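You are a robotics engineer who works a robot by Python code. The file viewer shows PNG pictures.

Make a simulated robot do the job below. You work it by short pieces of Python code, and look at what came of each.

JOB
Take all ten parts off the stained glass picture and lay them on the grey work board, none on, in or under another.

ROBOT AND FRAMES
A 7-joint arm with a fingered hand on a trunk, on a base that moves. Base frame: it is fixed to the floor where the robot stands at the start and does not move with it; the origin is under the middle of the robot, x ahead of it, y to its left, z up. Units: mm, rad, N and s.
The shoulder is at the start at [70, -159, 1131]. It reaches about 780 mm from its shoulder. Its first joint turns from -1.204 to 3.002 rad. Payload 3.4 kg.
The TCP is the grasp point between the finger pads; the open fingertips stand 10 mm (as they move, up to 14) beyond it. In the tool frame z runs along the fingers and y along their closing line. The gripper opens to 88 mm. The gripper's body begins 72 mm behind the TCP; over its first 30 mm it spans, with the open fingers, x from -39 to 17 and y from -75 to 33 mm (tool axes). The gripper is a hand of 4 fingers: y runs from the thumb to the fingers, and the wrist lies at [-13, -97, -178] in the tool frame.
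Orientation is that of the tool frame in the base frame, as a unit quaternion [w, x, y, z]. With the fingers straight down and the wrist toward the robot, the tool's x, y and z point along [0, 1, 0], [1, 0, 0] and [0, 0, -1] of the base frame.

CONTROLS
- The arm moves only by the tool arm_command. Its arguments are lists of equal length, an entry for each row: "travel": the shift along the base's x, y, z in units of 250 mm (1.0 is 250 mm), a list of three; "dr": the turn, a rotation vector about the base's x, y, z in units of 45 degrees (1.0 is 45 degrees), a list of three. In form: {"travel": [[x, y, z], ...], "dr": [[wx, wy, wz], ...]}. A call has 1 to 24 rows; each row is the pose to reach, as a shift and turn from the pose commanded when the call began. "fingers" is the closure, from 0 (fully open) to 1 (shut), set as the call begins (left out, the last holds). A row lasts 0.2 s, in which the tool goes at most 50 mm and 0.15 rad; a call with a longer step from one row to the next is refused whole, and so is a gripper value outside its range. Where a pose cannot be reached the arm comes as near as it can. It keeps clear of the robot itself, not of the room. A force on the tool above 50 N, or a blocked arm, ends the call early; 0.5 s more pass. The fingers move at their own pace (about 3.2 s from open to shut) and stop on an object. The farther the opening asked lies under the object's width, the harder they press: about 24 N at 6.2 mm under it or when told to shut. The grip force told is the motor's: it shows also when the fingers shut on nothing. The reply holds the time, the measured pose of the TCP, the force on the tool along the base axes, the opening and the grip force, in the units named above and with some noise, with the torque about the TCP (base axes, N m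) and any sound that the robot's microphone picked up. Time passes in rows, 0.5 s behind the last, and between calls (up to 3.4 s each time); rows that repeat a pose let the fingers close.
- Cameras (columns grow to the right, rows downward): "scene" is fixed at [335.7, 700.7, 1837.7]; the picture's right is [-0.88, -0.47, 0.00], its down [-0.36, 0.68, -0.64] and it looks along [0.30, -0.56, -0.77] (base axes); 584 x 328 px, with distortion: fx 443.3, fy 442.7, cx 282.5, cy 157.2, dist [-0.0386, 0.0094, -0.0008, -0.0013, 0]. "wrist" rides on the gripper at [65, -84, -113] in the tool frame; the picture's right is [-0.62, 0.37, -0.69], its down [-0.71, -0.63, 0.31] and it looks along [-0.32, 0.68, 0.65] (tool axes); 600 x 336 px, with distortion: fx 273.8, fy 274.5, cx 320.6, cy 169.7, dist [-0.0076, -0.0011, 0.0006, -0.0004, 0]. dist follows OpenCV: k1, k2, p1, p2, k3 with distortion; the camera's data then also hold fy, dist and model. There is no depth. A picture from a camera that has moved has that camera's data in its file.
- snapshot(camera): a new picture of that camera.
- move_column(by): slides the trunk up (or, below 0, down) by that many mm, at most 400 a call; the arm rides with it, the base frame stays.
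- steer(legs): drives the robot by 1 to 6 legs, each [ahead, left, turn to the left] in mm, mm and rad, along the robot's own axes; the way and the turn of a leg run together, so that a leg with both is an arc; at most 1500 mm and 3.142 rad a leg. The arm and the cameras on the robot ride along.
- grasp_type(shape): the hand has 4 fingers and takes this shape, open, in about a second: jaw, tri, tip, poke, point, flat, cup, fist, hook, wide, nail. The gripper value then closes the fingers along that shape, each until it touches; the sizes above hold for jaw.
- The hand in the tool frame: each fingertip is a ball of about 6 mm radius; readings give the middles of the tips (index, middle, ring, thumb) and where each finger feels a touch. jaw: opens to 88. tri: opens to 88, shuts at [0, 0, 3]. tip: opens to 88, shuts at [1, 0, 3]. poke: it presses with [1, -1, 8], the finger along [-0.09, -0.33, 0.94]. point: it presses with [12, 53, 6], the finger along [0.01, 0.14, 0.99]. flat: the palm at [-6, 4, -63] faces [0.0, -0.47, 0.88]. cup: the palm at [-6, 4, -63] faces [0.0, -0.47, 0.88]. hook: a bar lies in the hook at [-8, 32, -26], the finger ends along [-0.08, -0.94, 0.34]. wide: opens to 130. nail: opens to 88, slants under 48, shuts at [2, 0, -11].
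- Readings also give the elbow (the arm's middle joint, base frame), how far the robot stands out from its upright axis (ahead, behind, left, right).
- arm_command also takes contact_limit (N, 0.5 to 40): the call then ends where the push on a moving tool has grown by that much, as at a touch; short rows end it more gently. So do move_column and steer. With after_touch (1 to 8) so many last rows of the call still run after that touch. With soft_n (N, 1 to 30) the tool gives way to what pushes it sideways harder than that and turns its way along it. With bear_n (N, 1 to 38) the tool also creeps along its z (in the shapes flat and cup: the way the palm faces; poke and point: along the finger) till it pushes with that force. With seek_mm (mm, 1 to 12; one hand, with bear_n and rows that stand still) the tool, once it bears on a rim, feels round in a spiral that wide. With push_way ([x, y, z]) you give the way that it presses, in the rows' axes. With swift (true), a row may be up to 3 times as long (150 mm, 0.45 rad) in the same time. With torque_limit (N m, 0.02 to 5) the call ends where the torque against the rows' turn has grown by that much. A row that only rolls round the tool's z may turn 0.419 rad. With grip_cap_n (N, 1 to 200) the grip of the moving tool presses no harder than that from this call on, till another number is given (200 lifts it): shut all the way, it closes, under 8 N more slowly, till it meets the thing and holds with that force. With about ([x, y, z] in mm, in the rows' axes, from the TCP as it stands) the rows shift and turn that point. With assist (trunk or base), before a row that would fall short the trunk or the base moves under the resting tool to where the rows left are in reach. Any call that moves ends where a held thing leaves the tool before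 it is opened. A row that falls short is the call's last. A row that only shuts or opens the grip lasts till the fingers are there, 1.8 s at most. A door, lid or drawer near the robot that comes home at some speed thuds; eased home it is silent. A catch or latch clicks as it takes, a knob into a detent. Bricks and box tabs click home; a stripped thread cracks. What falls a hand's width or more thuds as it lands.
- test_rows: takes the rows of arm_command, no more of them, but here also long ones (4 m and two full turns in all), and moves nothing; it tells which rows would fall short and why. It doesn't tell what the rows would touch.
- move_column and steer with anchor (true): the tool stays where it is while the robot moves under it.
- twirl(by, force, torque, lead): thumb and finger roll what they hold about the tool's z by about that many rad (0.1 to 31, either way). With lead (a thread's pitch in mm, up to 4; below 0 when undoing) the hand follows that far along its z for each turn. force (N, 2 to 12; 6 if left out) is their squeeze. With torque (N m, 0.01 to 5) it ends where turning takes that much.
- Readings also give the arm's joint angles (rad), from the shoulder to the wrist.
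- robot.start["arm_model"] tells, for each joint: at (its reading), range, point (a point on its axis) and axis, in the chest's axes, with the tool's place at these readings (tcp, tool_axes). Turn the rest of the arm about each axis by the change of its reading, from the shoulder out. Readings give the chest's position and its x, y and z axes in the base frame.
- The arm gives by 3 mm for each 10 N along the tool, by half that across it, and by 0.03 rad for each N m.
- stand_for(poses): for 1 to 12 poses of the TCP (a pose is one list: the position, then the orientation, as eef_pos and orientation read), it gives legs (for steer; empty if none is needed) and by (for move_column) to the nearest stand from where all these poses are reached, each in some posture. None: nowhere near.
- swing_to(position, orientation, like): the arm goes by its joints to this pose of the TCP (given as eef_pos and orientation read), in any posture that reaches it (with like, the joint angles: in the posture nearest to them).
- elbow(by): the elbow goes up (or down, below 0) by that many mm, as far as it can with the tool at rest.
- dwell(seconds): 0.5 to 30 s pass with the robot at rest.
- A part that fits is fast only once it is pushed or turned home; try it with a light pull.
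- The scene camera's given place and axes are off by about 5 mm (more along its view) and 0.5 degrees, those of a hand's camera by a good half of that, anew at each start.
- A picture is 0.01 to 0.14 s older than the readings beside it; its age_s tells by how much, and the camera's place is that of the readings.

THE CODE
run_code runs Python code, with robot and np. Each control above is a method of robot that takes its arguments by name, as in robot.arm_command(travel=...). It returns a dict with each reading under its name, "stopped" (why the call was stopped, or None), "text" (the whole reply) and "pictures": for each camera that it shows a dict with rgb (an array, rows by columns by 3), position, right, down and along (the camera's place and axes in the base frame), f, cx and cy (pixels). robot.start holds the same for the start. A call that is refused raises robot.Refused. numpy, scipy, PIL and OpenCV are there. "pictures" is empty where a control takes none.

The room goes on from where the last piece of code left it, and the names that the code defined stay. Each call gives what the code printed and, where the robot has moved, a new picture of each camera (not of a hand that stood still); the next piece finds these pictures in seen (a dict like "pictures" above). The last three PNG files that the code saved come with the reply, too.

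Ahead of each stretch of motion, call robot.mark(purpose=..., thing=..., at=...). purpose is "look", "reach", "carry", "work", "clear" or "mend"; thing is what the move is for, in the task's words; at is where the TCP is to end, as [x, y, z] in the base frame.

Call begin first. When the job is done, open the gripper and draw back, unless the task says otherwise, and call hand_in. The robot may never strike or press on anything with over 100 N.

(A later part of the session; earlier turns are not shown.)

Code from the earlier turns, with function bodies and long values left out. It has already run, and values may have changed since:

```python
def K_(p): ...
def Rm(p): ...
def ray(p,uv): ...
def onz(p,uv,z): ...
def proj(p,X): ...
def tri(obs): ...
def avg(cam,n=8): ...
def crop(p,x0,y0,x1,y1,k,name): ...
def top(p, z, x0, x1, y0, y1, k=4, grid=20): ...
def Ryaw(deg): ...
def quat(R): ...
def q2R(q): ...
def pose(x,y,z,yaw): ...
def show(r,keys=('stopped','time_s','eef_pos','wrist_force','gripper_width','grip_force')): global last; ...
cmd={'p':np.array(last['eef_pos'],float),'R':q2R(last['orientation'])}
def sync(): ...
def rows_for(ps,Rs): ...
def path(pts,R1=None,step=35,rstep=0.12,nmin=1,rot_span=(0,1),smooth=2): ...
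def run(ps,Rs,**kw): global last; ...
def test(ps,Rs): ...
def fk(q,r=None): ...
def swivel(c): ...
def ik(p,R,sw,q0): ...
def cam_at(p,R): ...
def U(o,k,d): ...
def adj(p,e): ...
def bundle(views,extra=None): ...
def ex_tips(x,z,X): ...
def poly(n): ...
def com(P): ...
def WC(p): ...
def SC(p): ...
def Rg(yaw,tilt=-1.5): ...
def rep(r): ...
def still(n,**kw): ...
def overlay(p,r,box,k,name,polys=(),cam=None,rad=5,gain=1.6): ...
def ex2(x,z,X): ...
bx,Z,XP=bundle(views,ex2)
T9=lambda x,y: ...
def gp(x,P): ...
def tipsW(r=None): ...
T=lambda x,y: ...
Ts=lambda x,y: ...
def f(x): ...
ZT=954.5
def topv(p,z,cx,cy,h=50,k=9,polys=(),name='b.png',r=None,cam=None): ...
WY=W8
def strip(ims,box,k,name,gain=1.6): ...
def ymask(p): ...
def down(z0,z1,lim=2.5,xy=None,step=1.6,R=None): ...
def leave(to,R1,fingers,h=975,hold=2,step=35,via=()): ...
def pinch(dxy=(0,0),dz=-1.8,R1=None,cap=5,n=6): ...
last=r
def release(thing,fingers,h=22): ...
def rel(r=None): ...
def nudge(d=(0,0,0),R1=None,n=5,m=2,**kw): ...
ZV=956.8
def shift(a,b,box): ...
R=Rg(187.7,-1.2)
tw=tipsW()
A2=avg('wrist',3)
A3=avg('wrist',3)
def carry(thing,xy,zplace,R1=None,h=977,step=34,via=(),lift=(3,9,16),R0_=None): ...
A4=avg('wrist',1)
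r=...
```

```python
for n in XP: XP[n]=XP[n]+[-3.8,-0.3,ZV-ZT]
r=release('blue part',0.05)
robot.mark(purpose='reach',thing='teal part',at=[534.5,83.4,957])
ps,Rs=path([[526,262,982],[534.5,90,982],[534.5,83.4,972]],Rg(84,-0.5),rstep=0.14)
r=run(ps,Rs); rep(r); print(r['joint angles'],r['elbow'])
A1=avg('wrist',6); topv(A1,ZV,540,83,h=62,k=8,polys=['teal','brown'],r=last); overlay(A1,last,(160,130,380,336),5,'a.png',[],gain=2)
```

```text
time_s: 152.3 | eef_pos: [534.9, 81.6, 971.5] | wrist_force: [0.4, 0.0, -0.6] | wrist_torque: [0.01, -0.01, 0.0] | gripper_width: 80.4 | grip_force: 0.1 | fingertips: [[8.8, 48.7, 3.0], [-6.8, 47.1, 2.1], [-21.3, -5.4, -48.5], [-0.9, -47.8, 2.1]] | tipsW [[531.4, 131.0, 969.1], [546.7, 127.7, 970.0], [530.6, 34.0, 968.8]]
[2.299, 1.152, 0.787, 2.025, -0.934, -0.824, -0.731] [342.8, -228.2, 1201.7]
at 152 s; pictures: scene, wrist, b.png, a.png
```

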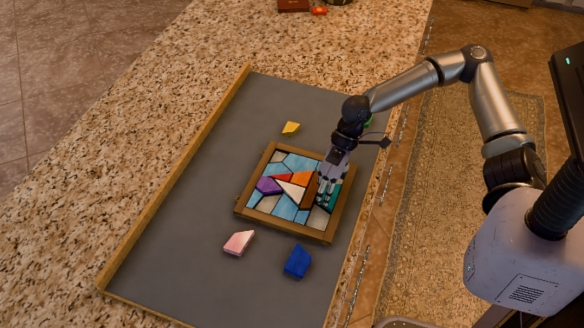

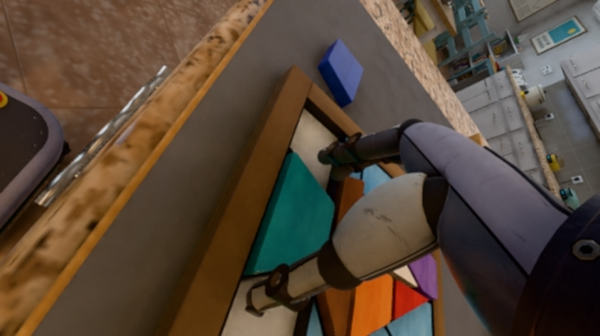

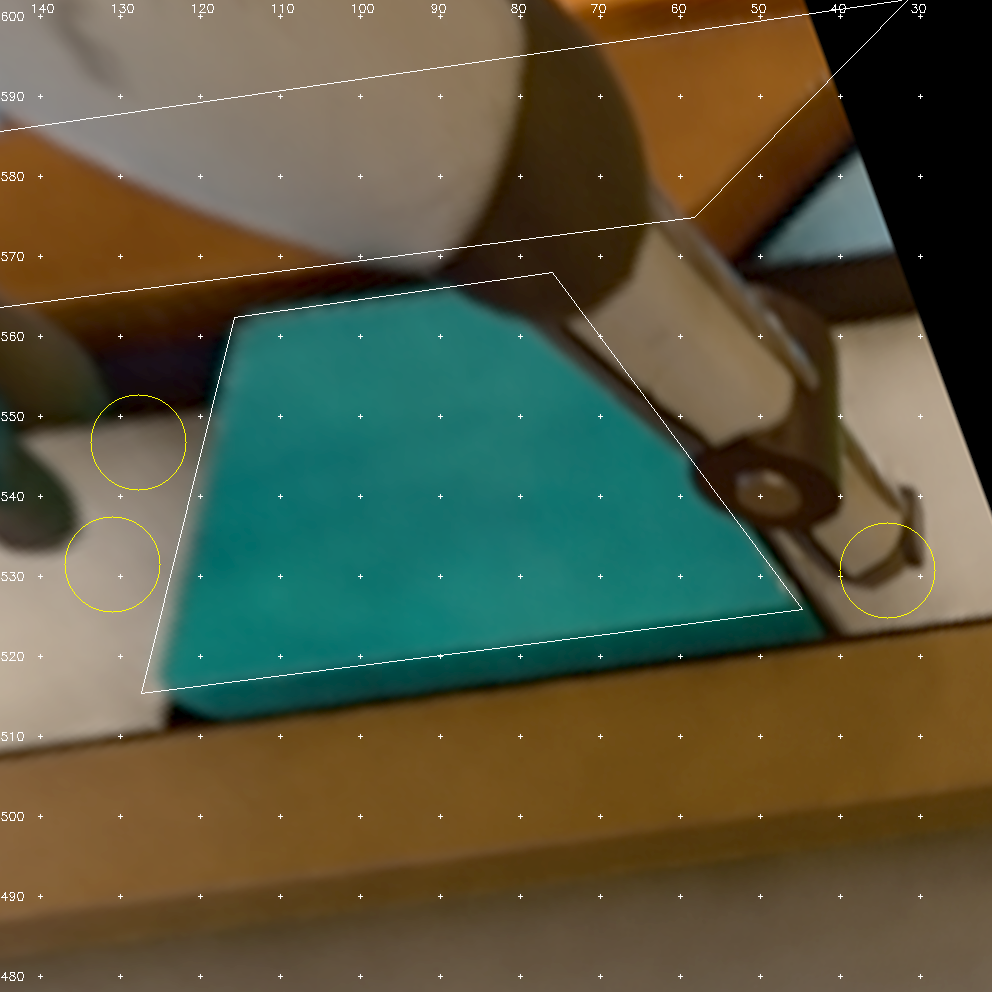

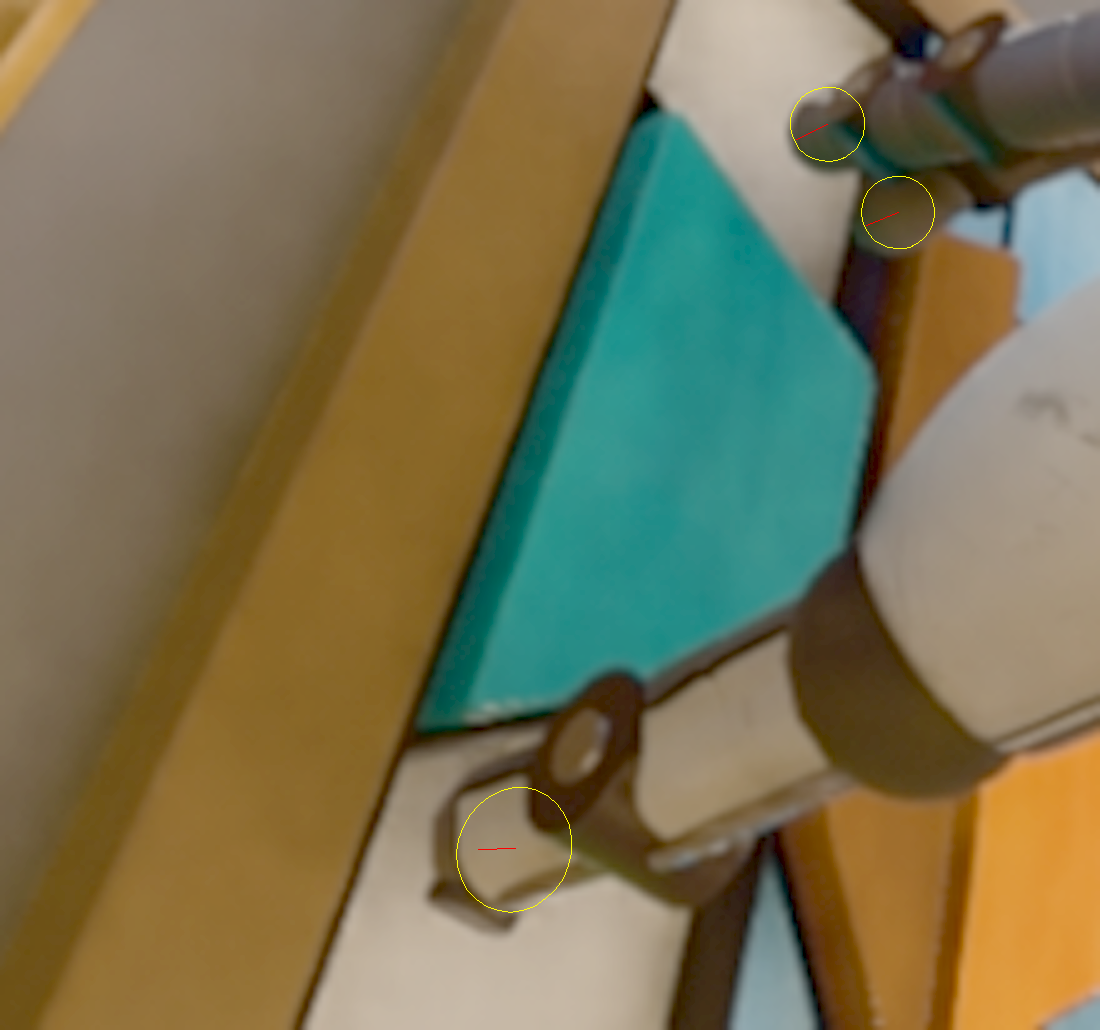

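```python
robot.mark(purpose='reach',thing='teal part',at=[539.8,90.5,957.5])
R=Rg(101.3,-0.5)
ps=[[537,87,971],[539,90.5,969],[539.8,91.5,966],[539.8,91.5,963],[539.8,91.5,960.5],[539.8,91.5,959],[539.8,91.5,958]]
r=run(ps,[Rg(90,-.5),Rg(97,-.5)]+[R]*5,fingers=0.115,contact_limit=3); rep(r); rel()
A1=avg('wrist',4); topv(A1,ZV,540,88,h=55,k=8,polys=['teal','brown'],r=last)
```

```text
time_s: 154.2 | eef_pos: [540.2, 90.7, 958.6] | wrist_force: [0.5, 1.2, -0.3] | wrist_torque: [-0.03, -0.02, -0.01] | gripper_width: 79.2 | grip_force: 0.0 | fingertips: [[7.3, 46.0, 3.1], [-6.5, 44.1, 2.6], [-21.3, -5.4, -48.5], [0.4, -46.3, 2.9]] | tipsW [[524.1, 134.5, 956.2], [538.0, 135.3, 956.6], [548.7, 45.2, 955.0]]
rel touch None
at 154 s; pictures: scene, wrist, b.png
```

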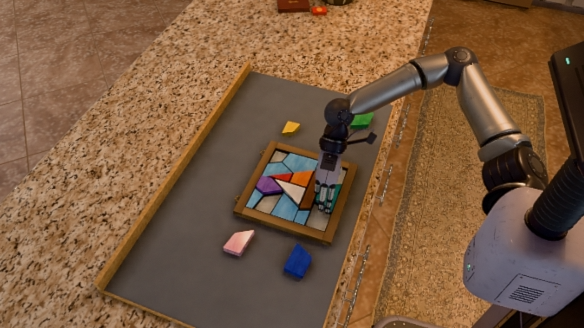

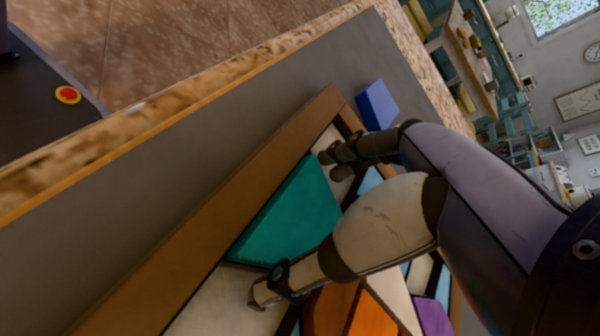

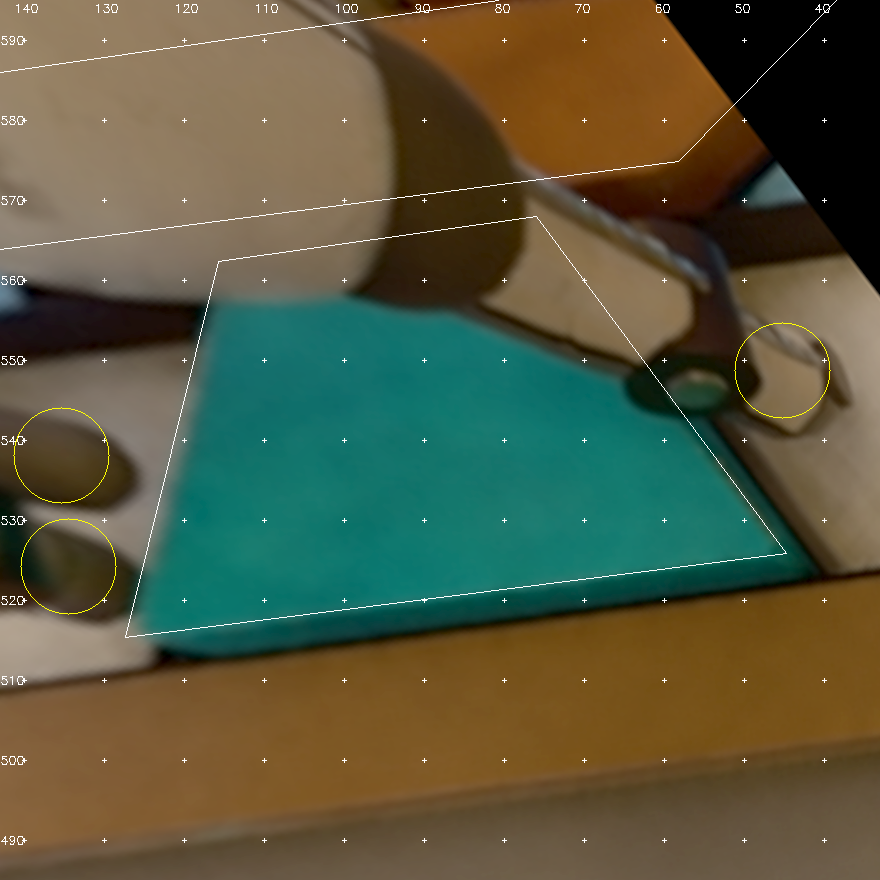

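```python
r=pinch((-0.2,1.2),dz=-1.8,R1=Rg(101.3,0.5),cap=5,n=7); rep(r); rel()
A2=avg('wrist',3); topv(A2,ZV,540,88,h=55,k=8,polys=['teal','brown'],r=last); strip([A1,A2],(215,125,375,320),5,'a.png',gain=2)
```

```text
time_s: 156.0 | eef_pos: [539.3, 92.4, 957.0] | wrist_force: [0.8, 2.0, 4.4] | mean force: [0.73, 0.44, 4.43] | wrist_torque: [0.13, 0.04, -0.02] | gripper_width: 62.6 | grip_force: 5.3 | fingertips: [[7.2, 40.5, 2.9], [-7.1, 35.0, 3.2], [-21.8, -6.4, -51.4], [-0.6, -37.3, 3.0]] | touch: [[8.6, 37.5, 4.6], [-6.4, 33.5, 6.4], -, [1.2, -33.9, 5.5]] | tipsW [[524.5, 130.8, 954.1], [539.6, 128.1, 953.8], [547.0, 55.9, 954.0]]
rel touch [[1.4, -3.0, 1.7], [0.7, -1.5, 3.2], None, [1.8, 3.4, 2.5]]
at 156 s; pictures: scene, wrist, b.png, a.png
```

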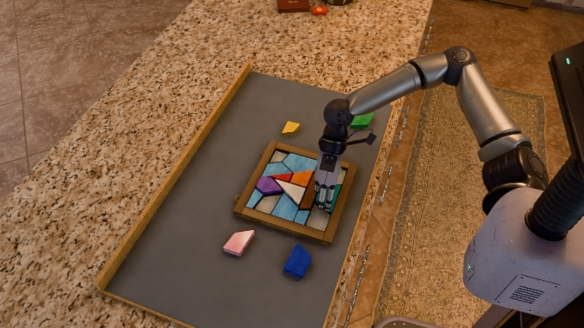

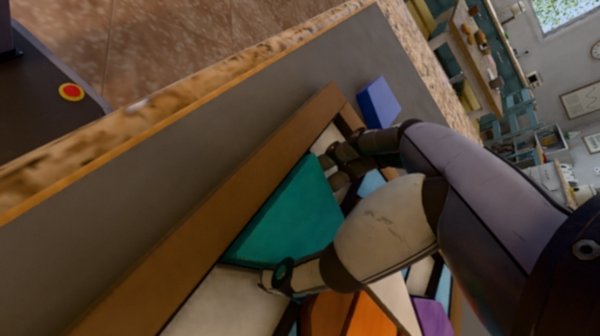

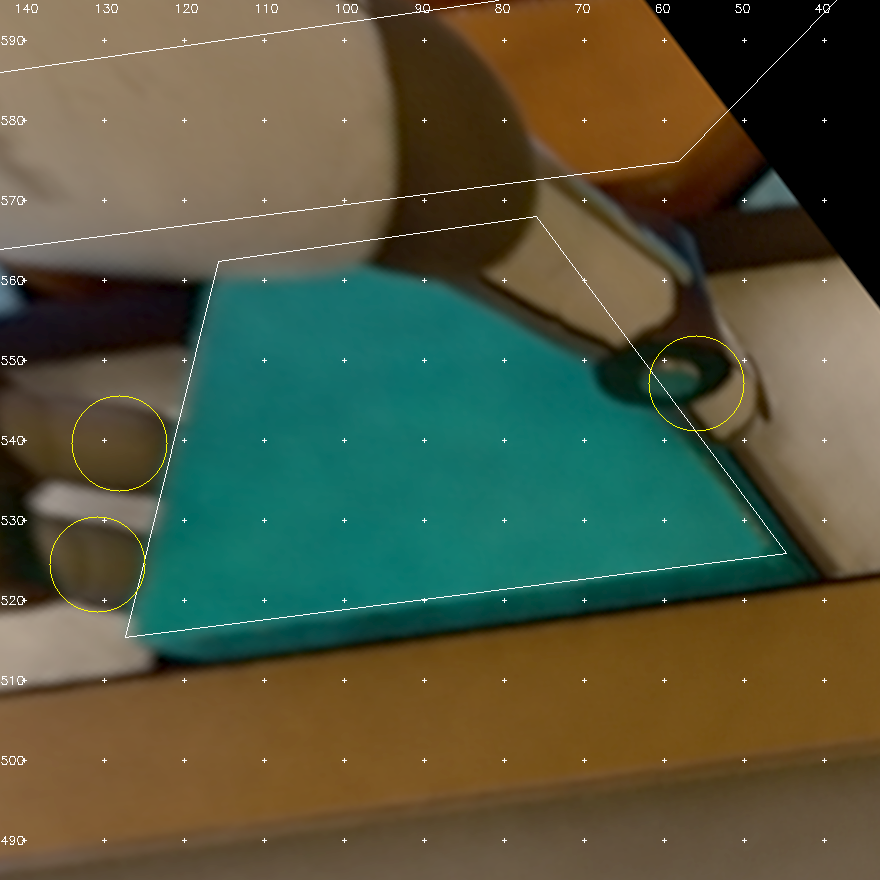

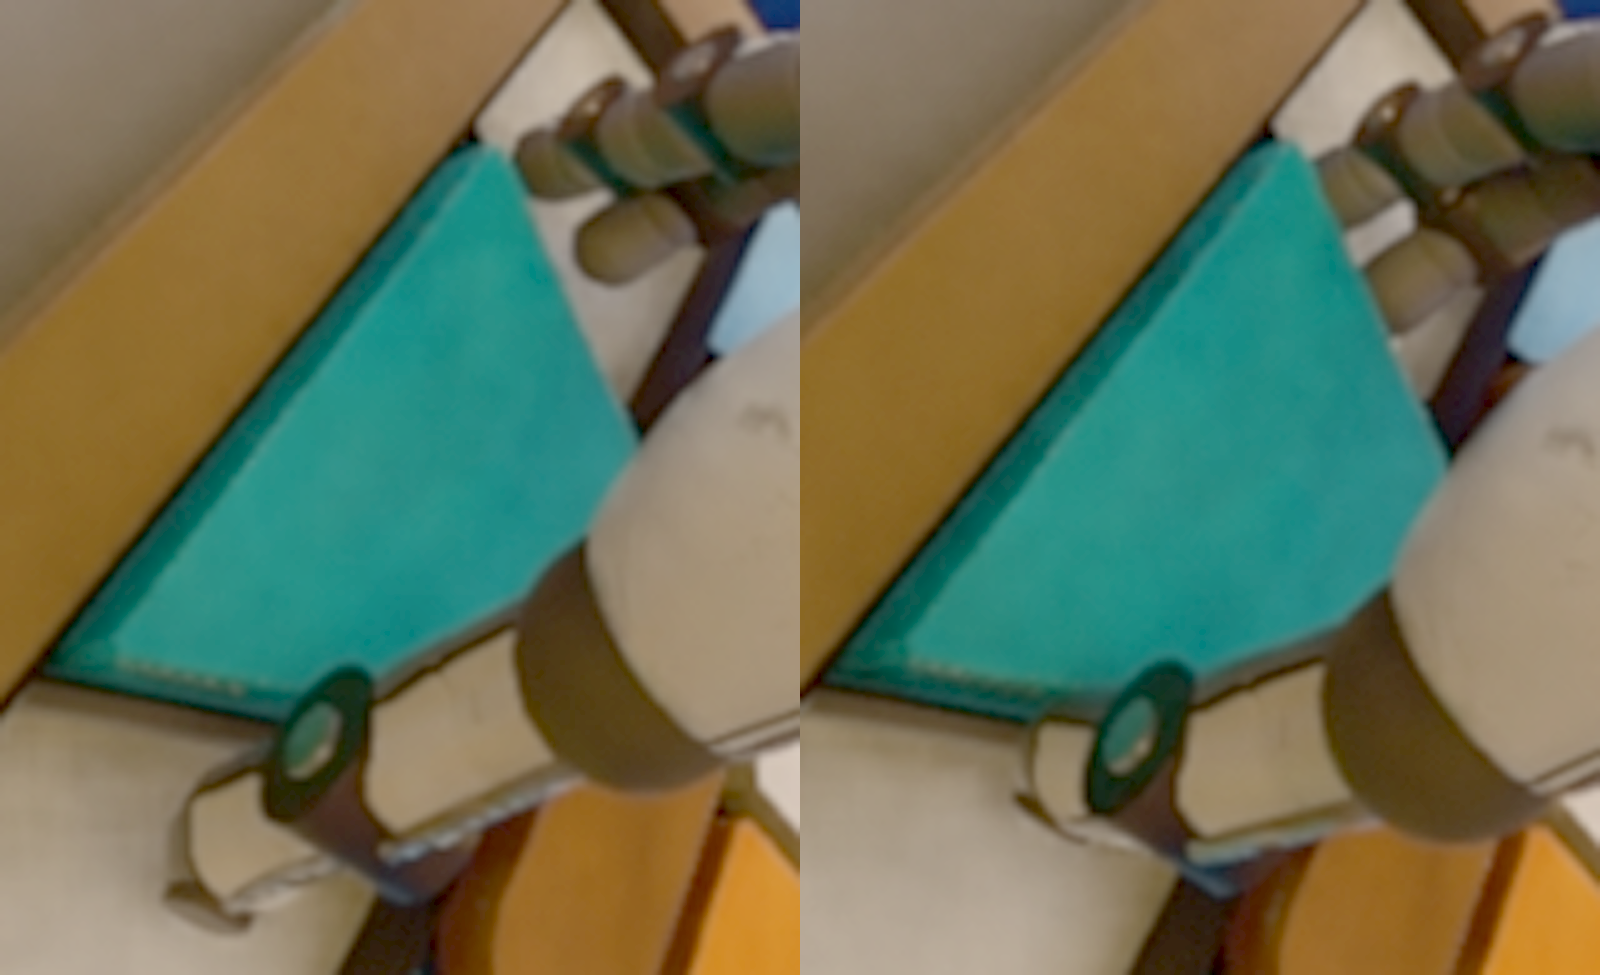

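```python
robot.mark(purpose='carry',thing='teal part',at=[560,-100,950])
r=nudge((0,0,3.5),n=6,m=4); rep(r); rel()
A3=avg('wrist',3); strip([A2,A3],(215,125,375,320),5,'a.png',gain=2)
```

```text
time_s: 157.3 | eef_pos: [538.3, 93.0, 958.6] | wrist_force: [1.0, -0.3, 0.7] | mean force: [1.33, 0.07, 0.69] | wrist_torque: [-0.01, -0.03, -0.02] | gripper_width: 64.8 | grip_force: 4.8 | fingertips: [[7.0, 40.2, 2.9], [-6.4, 34.2, 2.4], [-21.2, -5.2, -52.5], [-0.9, -36.5, 3.0]] | touch: [[8.1, 35.2, 3.7], [-5.3, 31.5, 6.5], -, [0.6, -32.9, 4.3]] | tipsW [[523.7, 131.1, 955.5], [538.0, 127.8, 956.0], [546.2, 57.3, 955.8]]
rel touch [[1.1, -5.0, 0.8], [1.1, -2.7, 4.1], None, [1.5, 3.6, 1.3]]
at 157 s; pictures: scene, wrist, a.png
```

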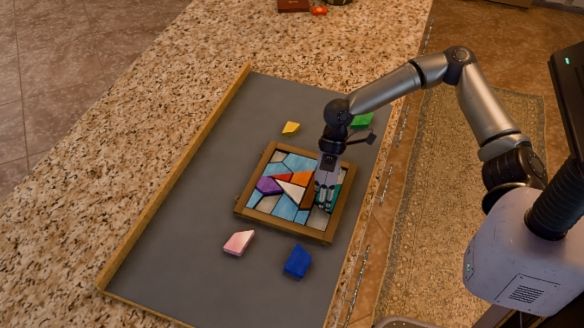

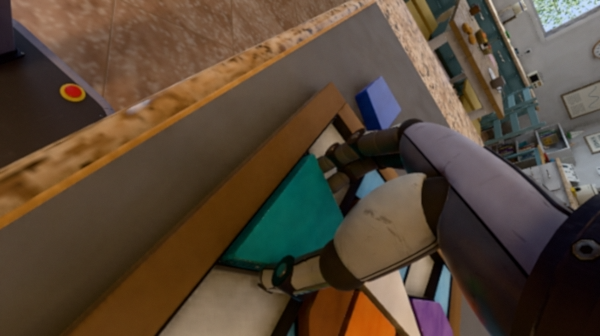

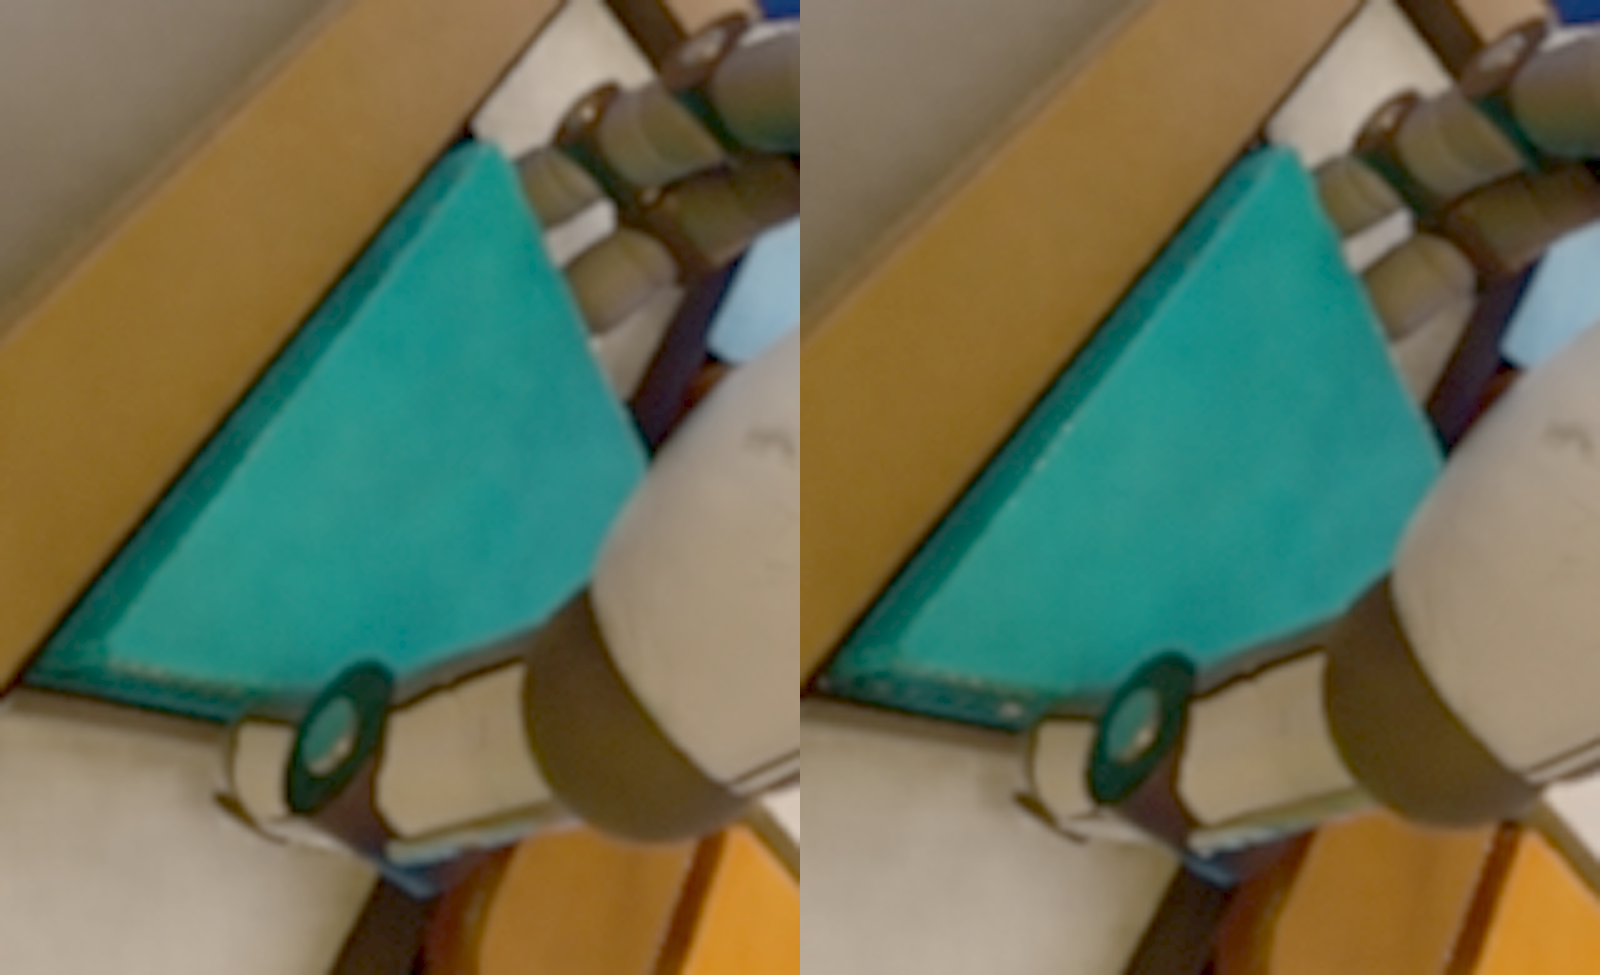

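```python
r=nudge((1.8,0.3,3.5),n=6,m=4); rep(r); rel()
A4=avg('wrist',3); strip([A3,A4],(215,125,375,320),5,'a.png',gain=2)
```

```text
time_s: 158.6 | eef_pos: [540.5, 92.5, 961.4] | wrist_force: [0.1, 0.2, -0.6] | mean force: [-0.58, -0.08, -1.05] | wrist_torque: [-0.01, 0.02, 0.01] | gripper_width: 64.8 | grip_force: 4.6 | fingertips: [[7.0, 40.2, 2.9], [-6.4, 34.2, 2.4], [-21.2, -5.2, -52.5], [0.5, -37.1, 3.3]] | touch: [[9.7, 35.9, 2.1], [-5.3, 30.7, 3.8], -, [1.7, -33.3, 2.6]] | tipsW [[525.9, 130.6, 958.3], [540.2, 127.3, 958.8], [547.2, 56.0, 958.3]]
rel touch [[2.7, -4.3, -0.8], [1.1, -3.5, 1.4], None, [1.2, 3.8, -0.7]]
at 159 s; pictures: scene, wrist, a.png
```

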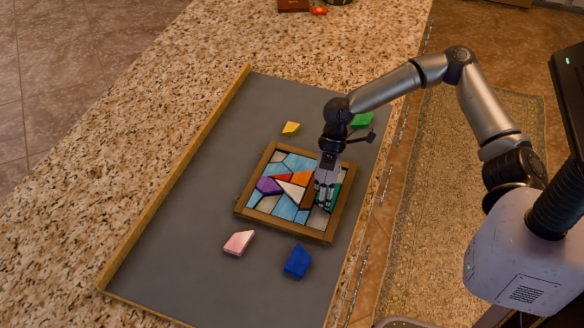

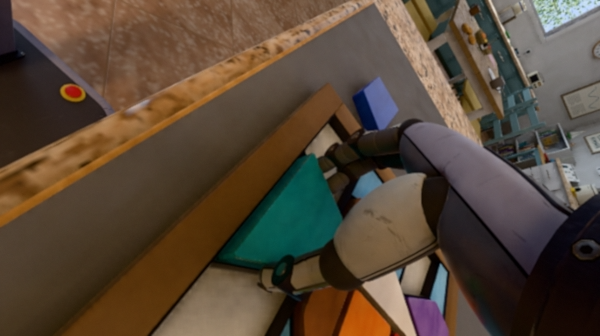

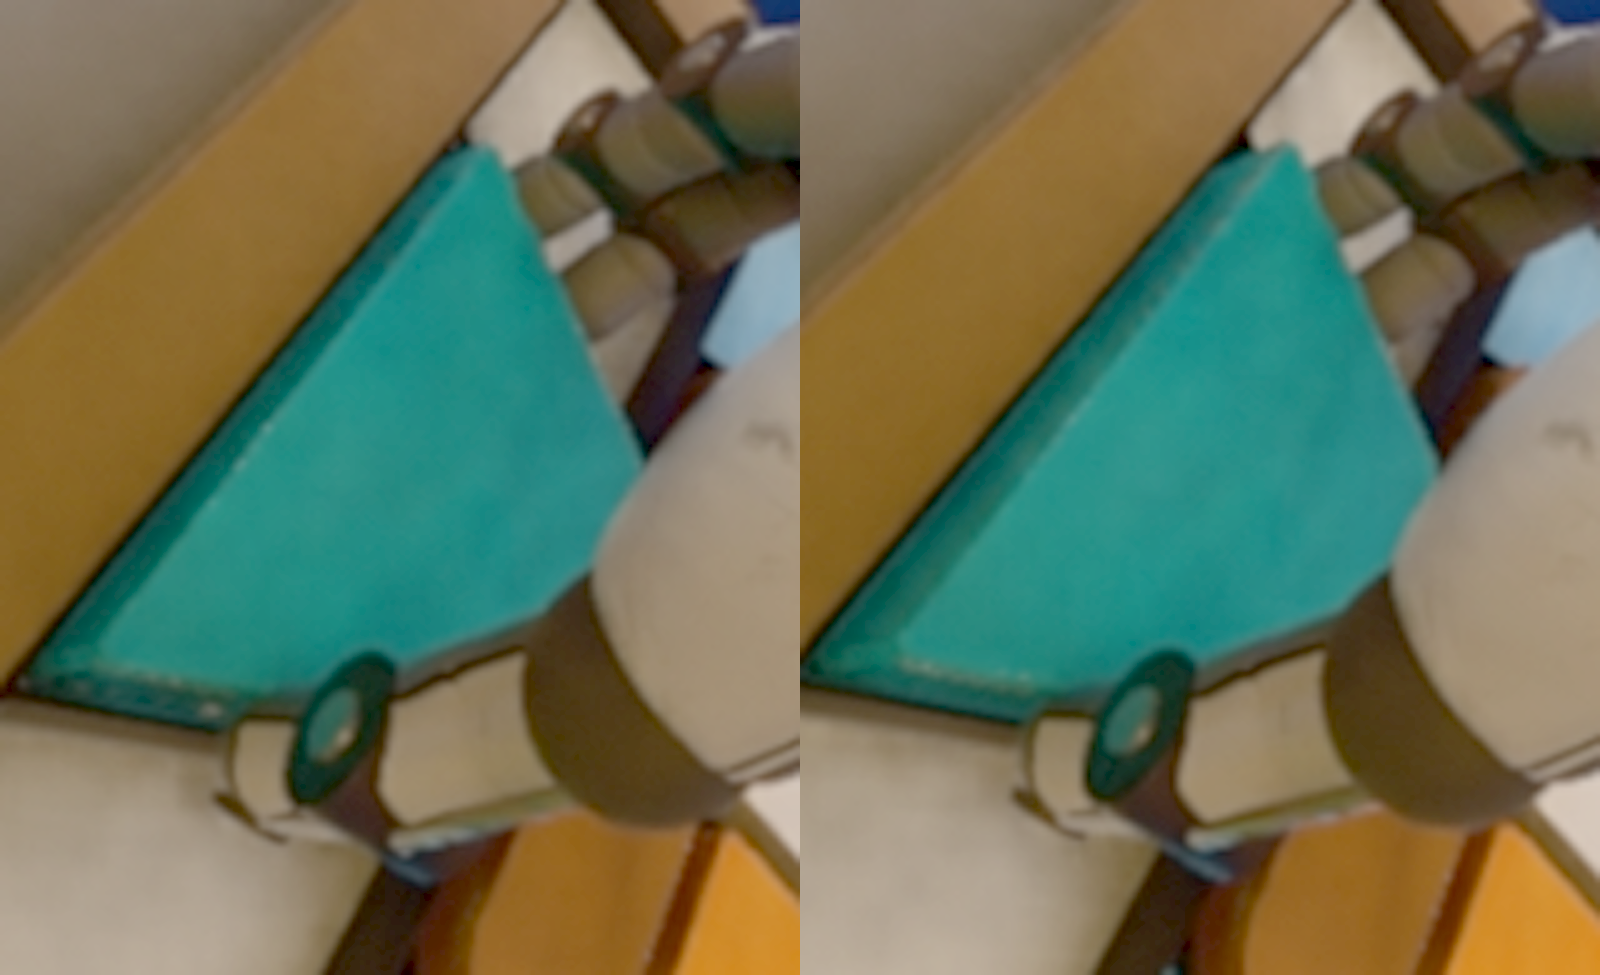

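```python
r=carry('teal part',[553,-104],950,Rg(95,0.5),lift=(3,7,12),h=978); rep(r); rel()
A5=avg('wrist',1); strip([A4,A5],(215,125,375,320),5,'a.png',gain=2)
if not r['stopped']:
    r=down(953,943,2); rep(r)
print(r['elbow'],r['joint angles'])
```

```text
time_s: 161.8 | eef_pos: [552.4, -105.1, 951.5] | wrist_force: [-0.6, -0.3, -1.3] | wrist_torque: [-0.02, -0.01, -0.01] | gripper_width: 62.5 | grip_force: 5.2 | fingertips: [[7.8, 39.7, 2.9], [-6.4, 34.2, 2.4], [-20.8, -4.2, -53.9], [0.5, -37.1, 3.3]] | touch: [[10.1, 36.2, 1.5], [-4.9, 29.0, 3.3], -, [2.3, -32.5, 2.7]] | tipsW [[541.1, -66.3, 948.3], [555.7, -70.5, 948.8], [555.2, -142.1, 948.5]]
rel touch [[2.3, -3.5, -1.4], [1.5, -5.2, 0.9], None, [1.8, 4.6, -0.6]]
time_s: 163.3 | eef_pos: [553.6, -104.4, 948.5] | wrist_force: [0.7, 0.4, -0.9] | wrist_torque: [0.01, 0.0, -0.02] | gripper_width: 62.3 | grip_force: 4.8 | fingertips: [[7.8, 39.7, 2.9], [-6.4, 34.2, 2.4], [-20.8, -4.2, -53.9], [0.5, -37.1, 3.3]] | touch: [[8.2, 35.7, 2.6], [-4.8, 28.4, 3.8], -, [2.4, -32.4, 3.4]] | stopped in row 5: the force on the tool changed by as much as was asked; the commanded pose now lies on the row's line, as far along as the tool got | tipsW [[542.3, -65.6, 945.3], [556.9, -69.8, 945.8], [556.4, -141.4, 945.5]]
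[290.1, -269.1, 1152.6] [2.311, 1.449, 0.757, 1.641, -0.866, -1.351, -1.405]
at 163 s; pictures: scene, wrist, a.png
```

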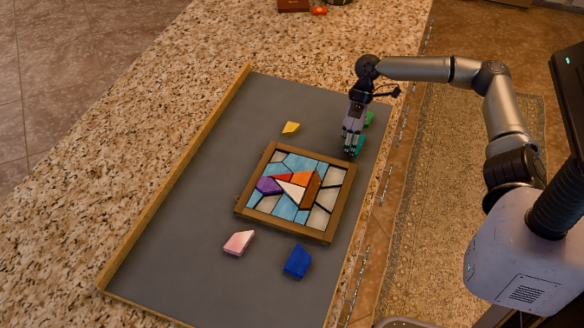

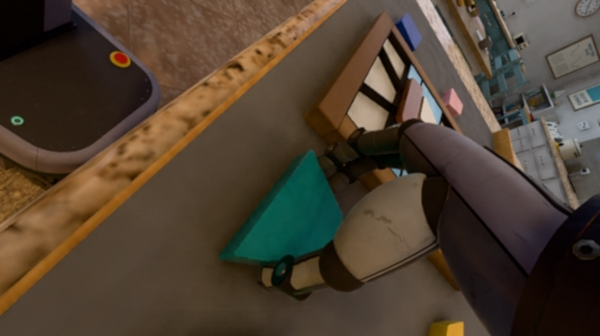

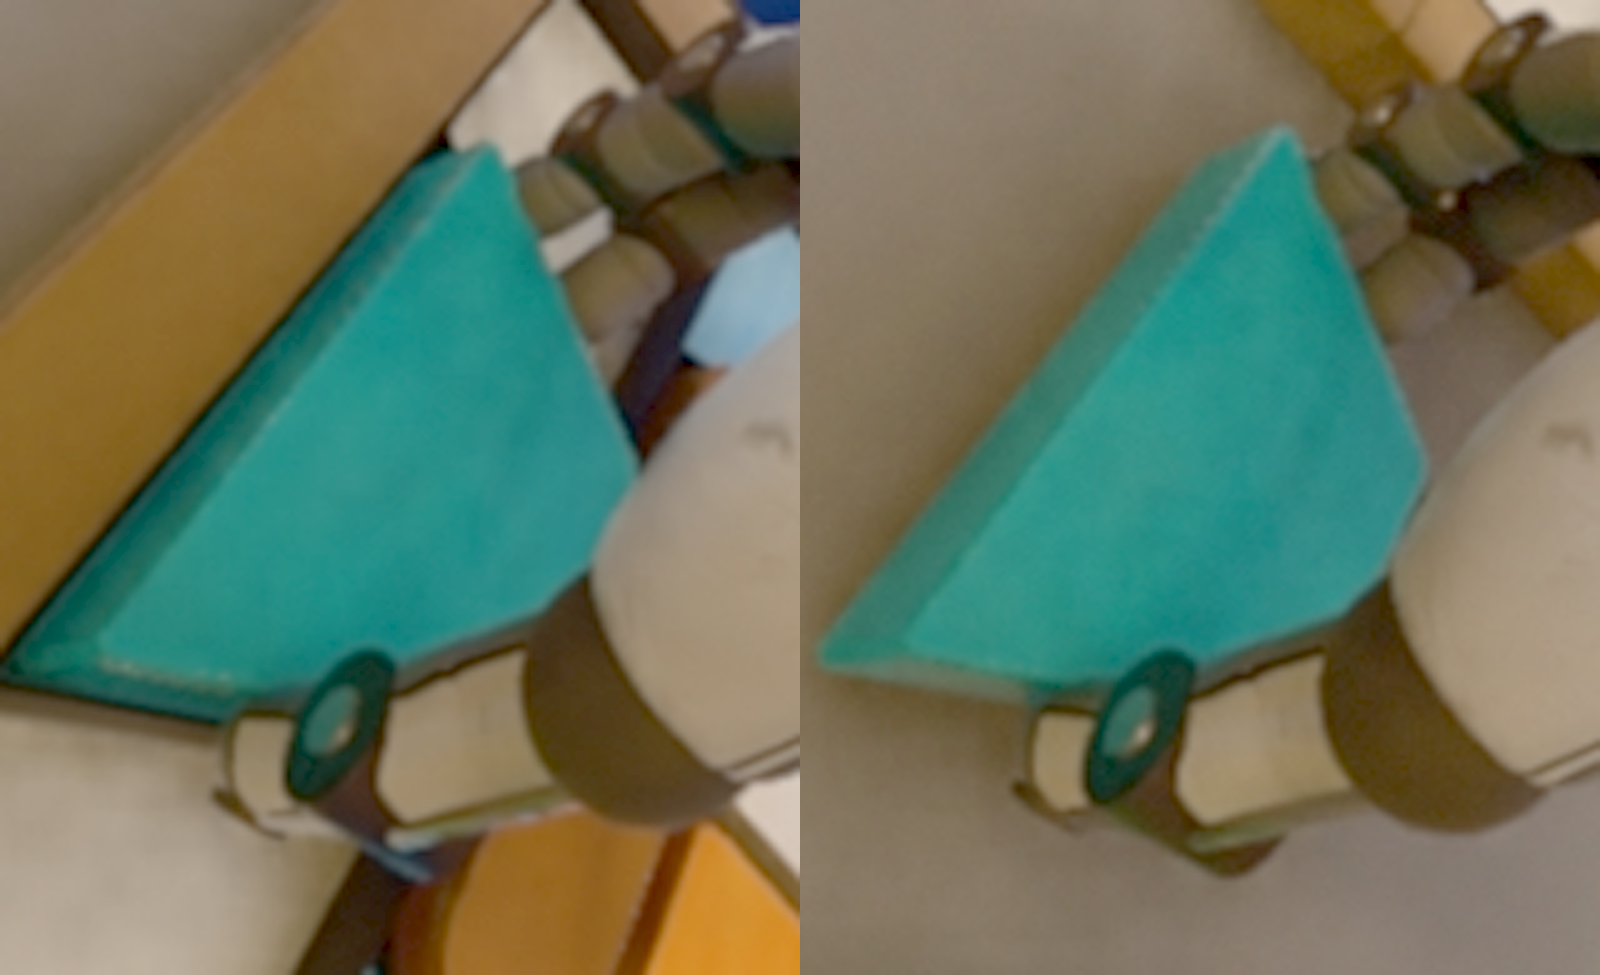

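```python
topv(WY,ZV,675,115,h=55,k=10,polys=['purple','red','white','orange'])
```

```text
at 163 s; pictures: b.png
```

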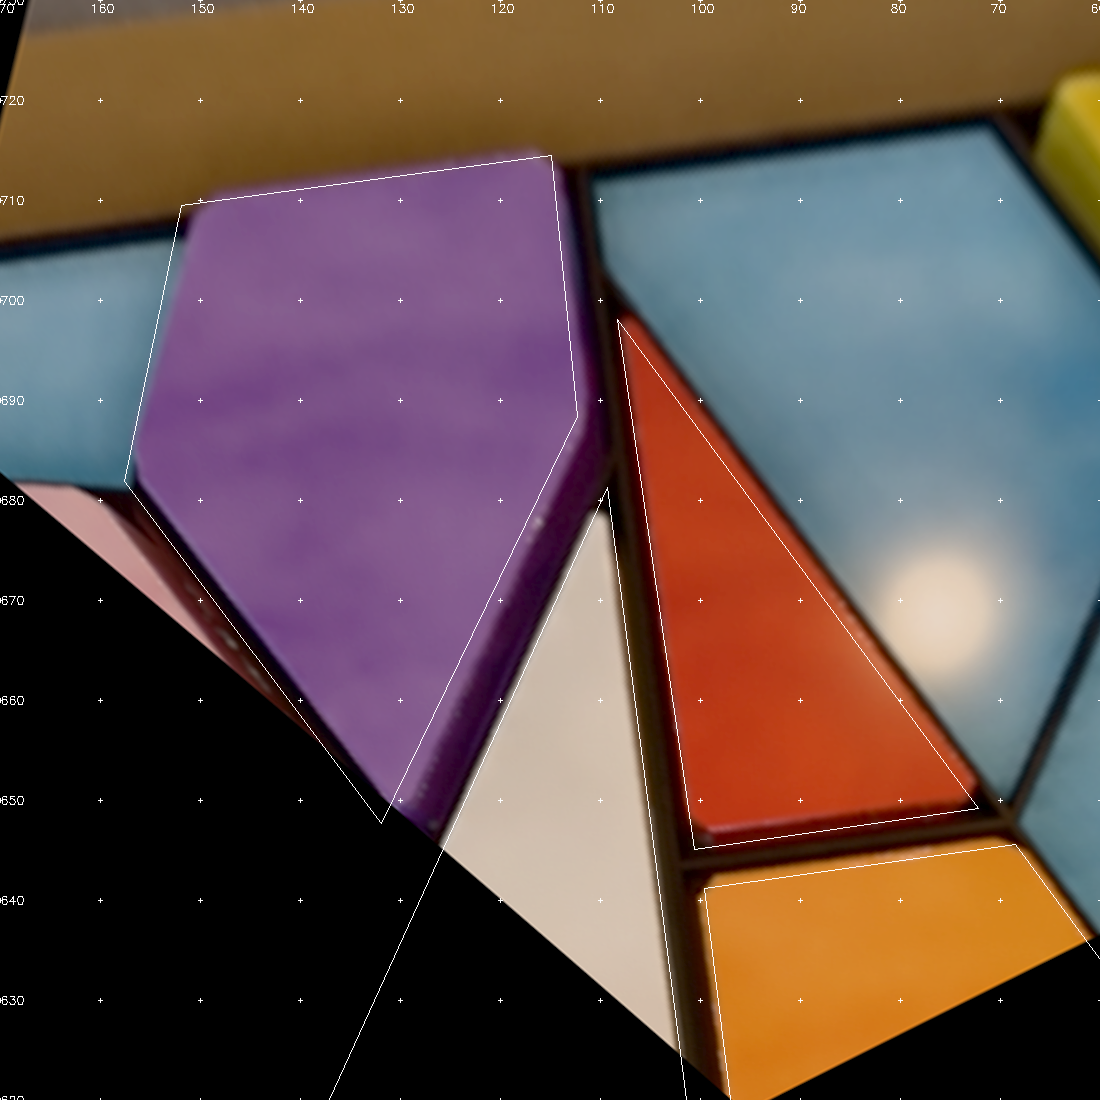

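```python
for k,v in {'purple.L':(683,157),'purple.TL':(710.3,150),'purple.TR':(714.8,114.8),'purple.R':(688.3,111.3),'purple.B':(647.5,131),'red.BL':(646,100.8),'red.A':(700.5,108.4),'red.BR':(650,71.5)}.items(): XP[k][:2]=v
q=np.array(last['joint angles'])
for sw in (40,70):
    qq=q
    for (x,y,yw) in ((600,0,50),(660,80,0),(692,132,-39),(685,103,-68),(653,113,-98),(620,74,-68),(660,-90,-68),(660,-170,-98),(770,290,-39),(720,-160,-39)):
        qq,e,el=ik(np.array([x,y,958.]),Ryaw(yw),sw,qq); print(sw,x,y,yw,qq,round(e,1),el.round())
test([cmd['p']+[0,0,25],[600,0,982],[660,80,982],[692,132,958],[685,103,958],[653,113,958],[620,74,958]],[Rg(y,0) for y in (95,50,0,-39,-68,-98,-68)])
```

```text
40 600 0 50 [ 2.73  0.78 -0.01  1.94 -0.32 -0.36 -0.88] 0.0 [ 326. -183. 1301.]
40 660 80 0 [ 2.41  0.55  0.45  1.87 -1.77 -0.67  1.49] 0.0 [ 390. -108. 1295.]
40 692 132 -39 [ 2.15  0.26  0.69  1.45 -1.53 -1.19  1.92] 0.0 [ 433.  -16. 1261.]
40 685 103 -68 [ 2.08  0.21  0.7   1.27 -1.37 -1.46  2.19] 0.0 [ 441.   -1. 1245.]
40 653 113 -98 [ 2.    0.13  0.72  1.09 -1.13 -1.72  2.56] 0.0 [ 446.   25. 1227.]
40 620 74 -68 [ 2.25  0.35  0.65  1.69 -1.39 -1.43  2.39] 0.0 [ 419.  -45. 1282.]
40 660 -90 -68 [ 2.39  0.64  0.35  1.66 -1.54 -1.24  2.09] 0.0 [ 389. -131. 1280.]
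40 660 -170 -98 [ 2.28  0.69  0.34  1.36 -1.38 -1.44  2.22] 0.0 [ 401. -141. 1254.]
40 770 290 -39 [ 1.69 -0.4   0.1   0.2  -0.7  -1.24  1.42] 27.4 [ 415.  150. 1131.]
40 720 -160 -39 [ 2.4   0.76  0.21  1.47 -1.59 -0.81  1.44] 0.0 [ 378. -165. 1263.]
70 600 0 50 [ 2.57  1.21  0.42  1.94 -1.19 -0.67 -0.25] 0.0 [ 315. -247. 1208.]
70 660 80 0 [ 2.04  0.87  1.01  1.87 -1.99 -1.07  1.33] 0.0 [ 404. -169. 1205.]
70 692 132 -39 [ 1.84  0.47  1.19  1.45 -1.92 -1.53  1.87] 0.0 [ 455.  -61. 1190.]
70 685 103 -68 [ 1.81  0.4   1.2   1.27 -1.8  -1.76  2.19] 0.0 [ 459.  -41. 1183.]
70 653 113 -98 [ 1.77  0.28  1.22  1.09 -1.57 -1.98  2.62] 0.0 [ 462.   -8. 1175.]
70 620 74 -68 [ 1.9   0.6   1.16  1.69 -1.75 -1.81  2.39] 0.0 [ 443.  -97. 1199.]
70 660 -90 -68 [ 2.05  0.95  0.94  1.66 -1.9  -1.61  2.04] 0.0 [ 391. -188. 1198.]
70 660 -170 -98 [ 1.98  0.96  0.97  1.36 -1.8  -1.77  2.22] 0.0 [ 396. -188. 1187.]
70 770 290 -39 [ 1.63 -0.32  1.09  0.2  -1.73 -1.32  1.46] 27.4 [ 415.  150. 1131.]
70 720 -160 -39 [ 1.61  0.42  2.56  0.03 -2.86 -1.34  0.5 ] 79.3 [ 460.  -58. 1163.]
would fall short: row 6, 7 (row 6: joint 6 at its end (1 is at the shoulder); short by 10.0 mm and 1.937 rad; another posture of the arm reaches the last pose; with assist the robot looks for a place from which the rows are in reach)
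fingertips at the last pose, as now bent (base frame): [[642.0, 40.0, 956.0], [626.0, 40.0, 956.0], [599.0, 70.0, 1013.0], [606.0, 108.0, 956.0]]
at 163 s; pictures: scene, wrist
```

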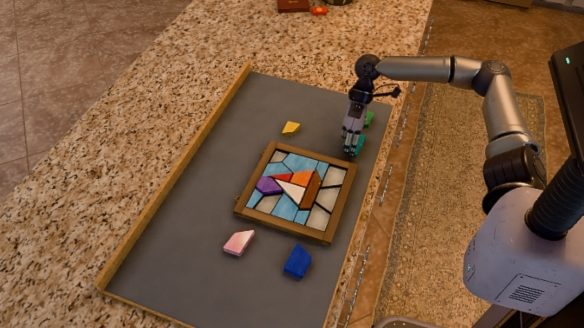

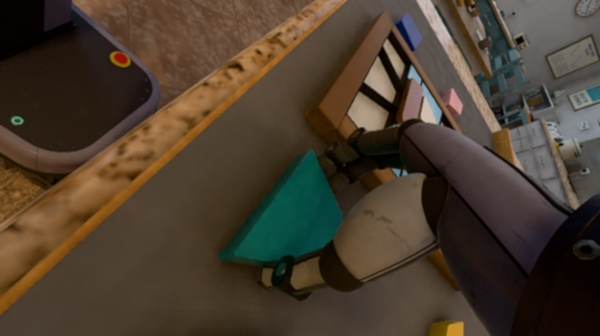

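```python
def release(thing,fingers,h=24):
    p=cmd['p'].copy(); R=cmd['R']
    robot.mark(purpose='clear',thing=thing,at=(p+[0,0,h]).tolist())
    return run([p+[0,0,z] for z in (-0.7,-0.5,3,h*0.55,h)],[R]*5,fingers=fingers)
r=release('teal part',0.08)
robot.mark(purpose='reach',thing='purple part',at=[691.4,134.5,958])
ps,Rs=path([[560,-92,984],[689,130,984],[691.4,134.5,972]],Rg(-40,-2.8),rstep=0.145); print(len(ps))
r=run(ps,Rs,fingers=0.33); rep(r); print(r['joint angles'],r['elbow'])
A1=avg('wrist',6); topv(A1,ZV,690,133,h=50,k=9,polys=['purple','red','white'],r=last)
```

```text
21
time_s: 171.0 | eef_pos: [692.3, 134.2, 973.2] | wrist_force: [-0.8, -0.2, 0.0] | wrist_torque: [0.01, -0.03, 0.0] | gripper_width: 60.3 | grip_force: 0.2 | fingertips: [[6.9, 35.4, 3.2], [-7.2, 34.6, 4.3], [-20.8, -6.2, -46.2], [-0.5, -35.9, 2.9]] | tipsW [[723.9, 116.6, 971.6], [714.3, 106.3, 970.4], [664.6, 156.8, 968.7]]
[2.082, 0.326, 0.86, 1.454, -1.681, -1.356, 1.946] [437.1, -32.7, 1248.4]
at 171 s; pictures: scene, wrist, b.png
```

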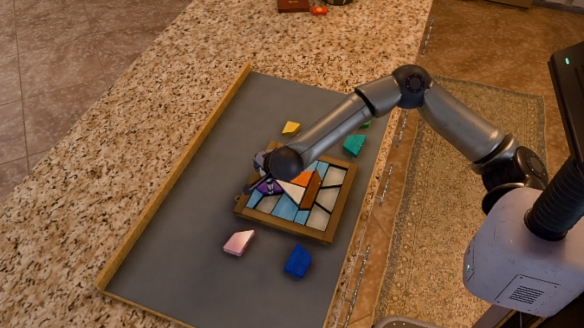

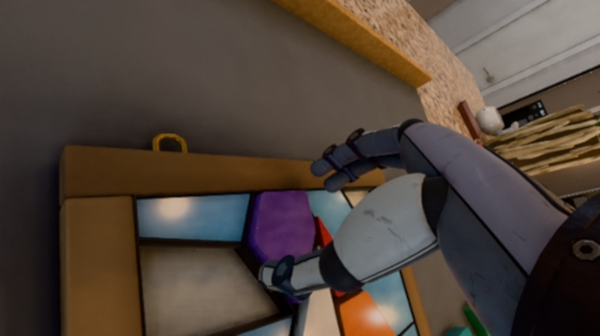

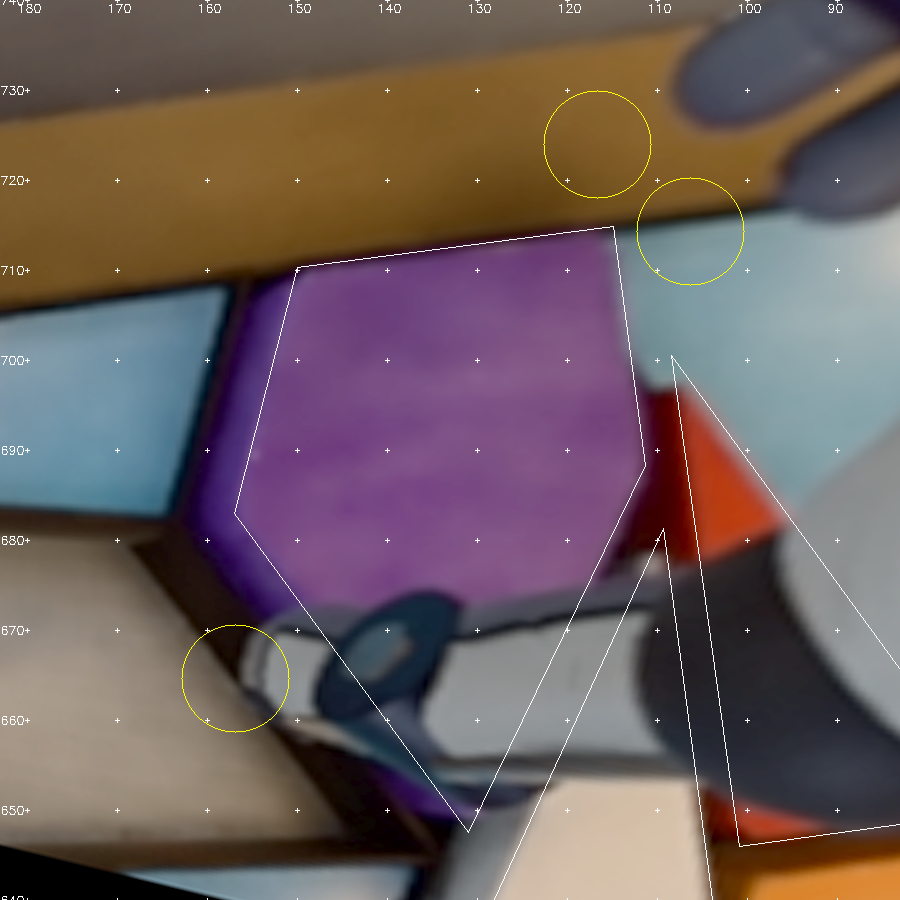

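```python
r=down(962,952,3); rep(r); rel()
tw=tipsW()
if tw[:,2].max()<958.5:
    r=pinch((0.6,-0.5),dz=-0.7,cap=4.5,n=6); rep(r); rel()
A2=avg('wrist',3); topv(A2,ZV,690,133,h=50,k=9,polys=['purple','red','white'],r=last); overlay(A2,last,(210,120,380,310),6,'a.png',[],gain=2.2)
```

```text
time_s: 173.2 | eef_pos: [690.8, 135.0, 958.3] | wrist_force: [-0.9, 0.8, 0.0] | wrist_torque: [-0.02, -0.07, -0.04] | gripper_width: 59.6 | grip_force: 0.0 | fingertips: [[6.9, 35.4, 3.2], [-7.2, 34.6, 4.3], [-20.8, -6.2, -46.2], [-0.5, -35.9, 2.9]] | touch: [[11.0, 38.3, 9.5], [-3.9, 36.7, 9.4], -, -] | stopped in row 9: the force on the tool changed by as much as was asked; the commanded pose now lies on the row's line, as far along as the tool got | tipsW [[722.5, 117.5, 956.9], [712.8, 107.2, 955.8], [663.1, 157.5, 953.6]]
rel touch [[4.1, 2.9, 6.3], [3.3, 2.1, 5.1], None, None]
time_s: 175.4 | eef_pos: [691.2, 133.6, 959.1] | wrist_force: [0.4, -1.4, 4.7] | mean force: [-0.2, -0.77, 3.61] | wrist_torque: [-0.02, -0.07, -0.07] | gripper_width: 47.3 | grip_force: 4.6 | fingertips: [[7.3, 27.1, 3.9], [-7.6, 27.6, 3.2], [-20.8, -4.7, -53.4], [-0.4, -31.4, 2.8]] | touch: [[9.1, 26.9, 8.6], [-4.4, 26.0, 9.0], -, [-1.3, -27.8, 4.8]] | tipsW [[716.7, 121.6, 956.5], [707.5, 109.9, 957.2], [667.1, 153.5, 954.8]]
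rel touch [[1.8, -0.2, 4.7], [3.2, -1.6, 5.8], None, [-0.9, 3.6, 2.0]]
at 175 s; pictures: scene, wrist, b.png, a.png
```

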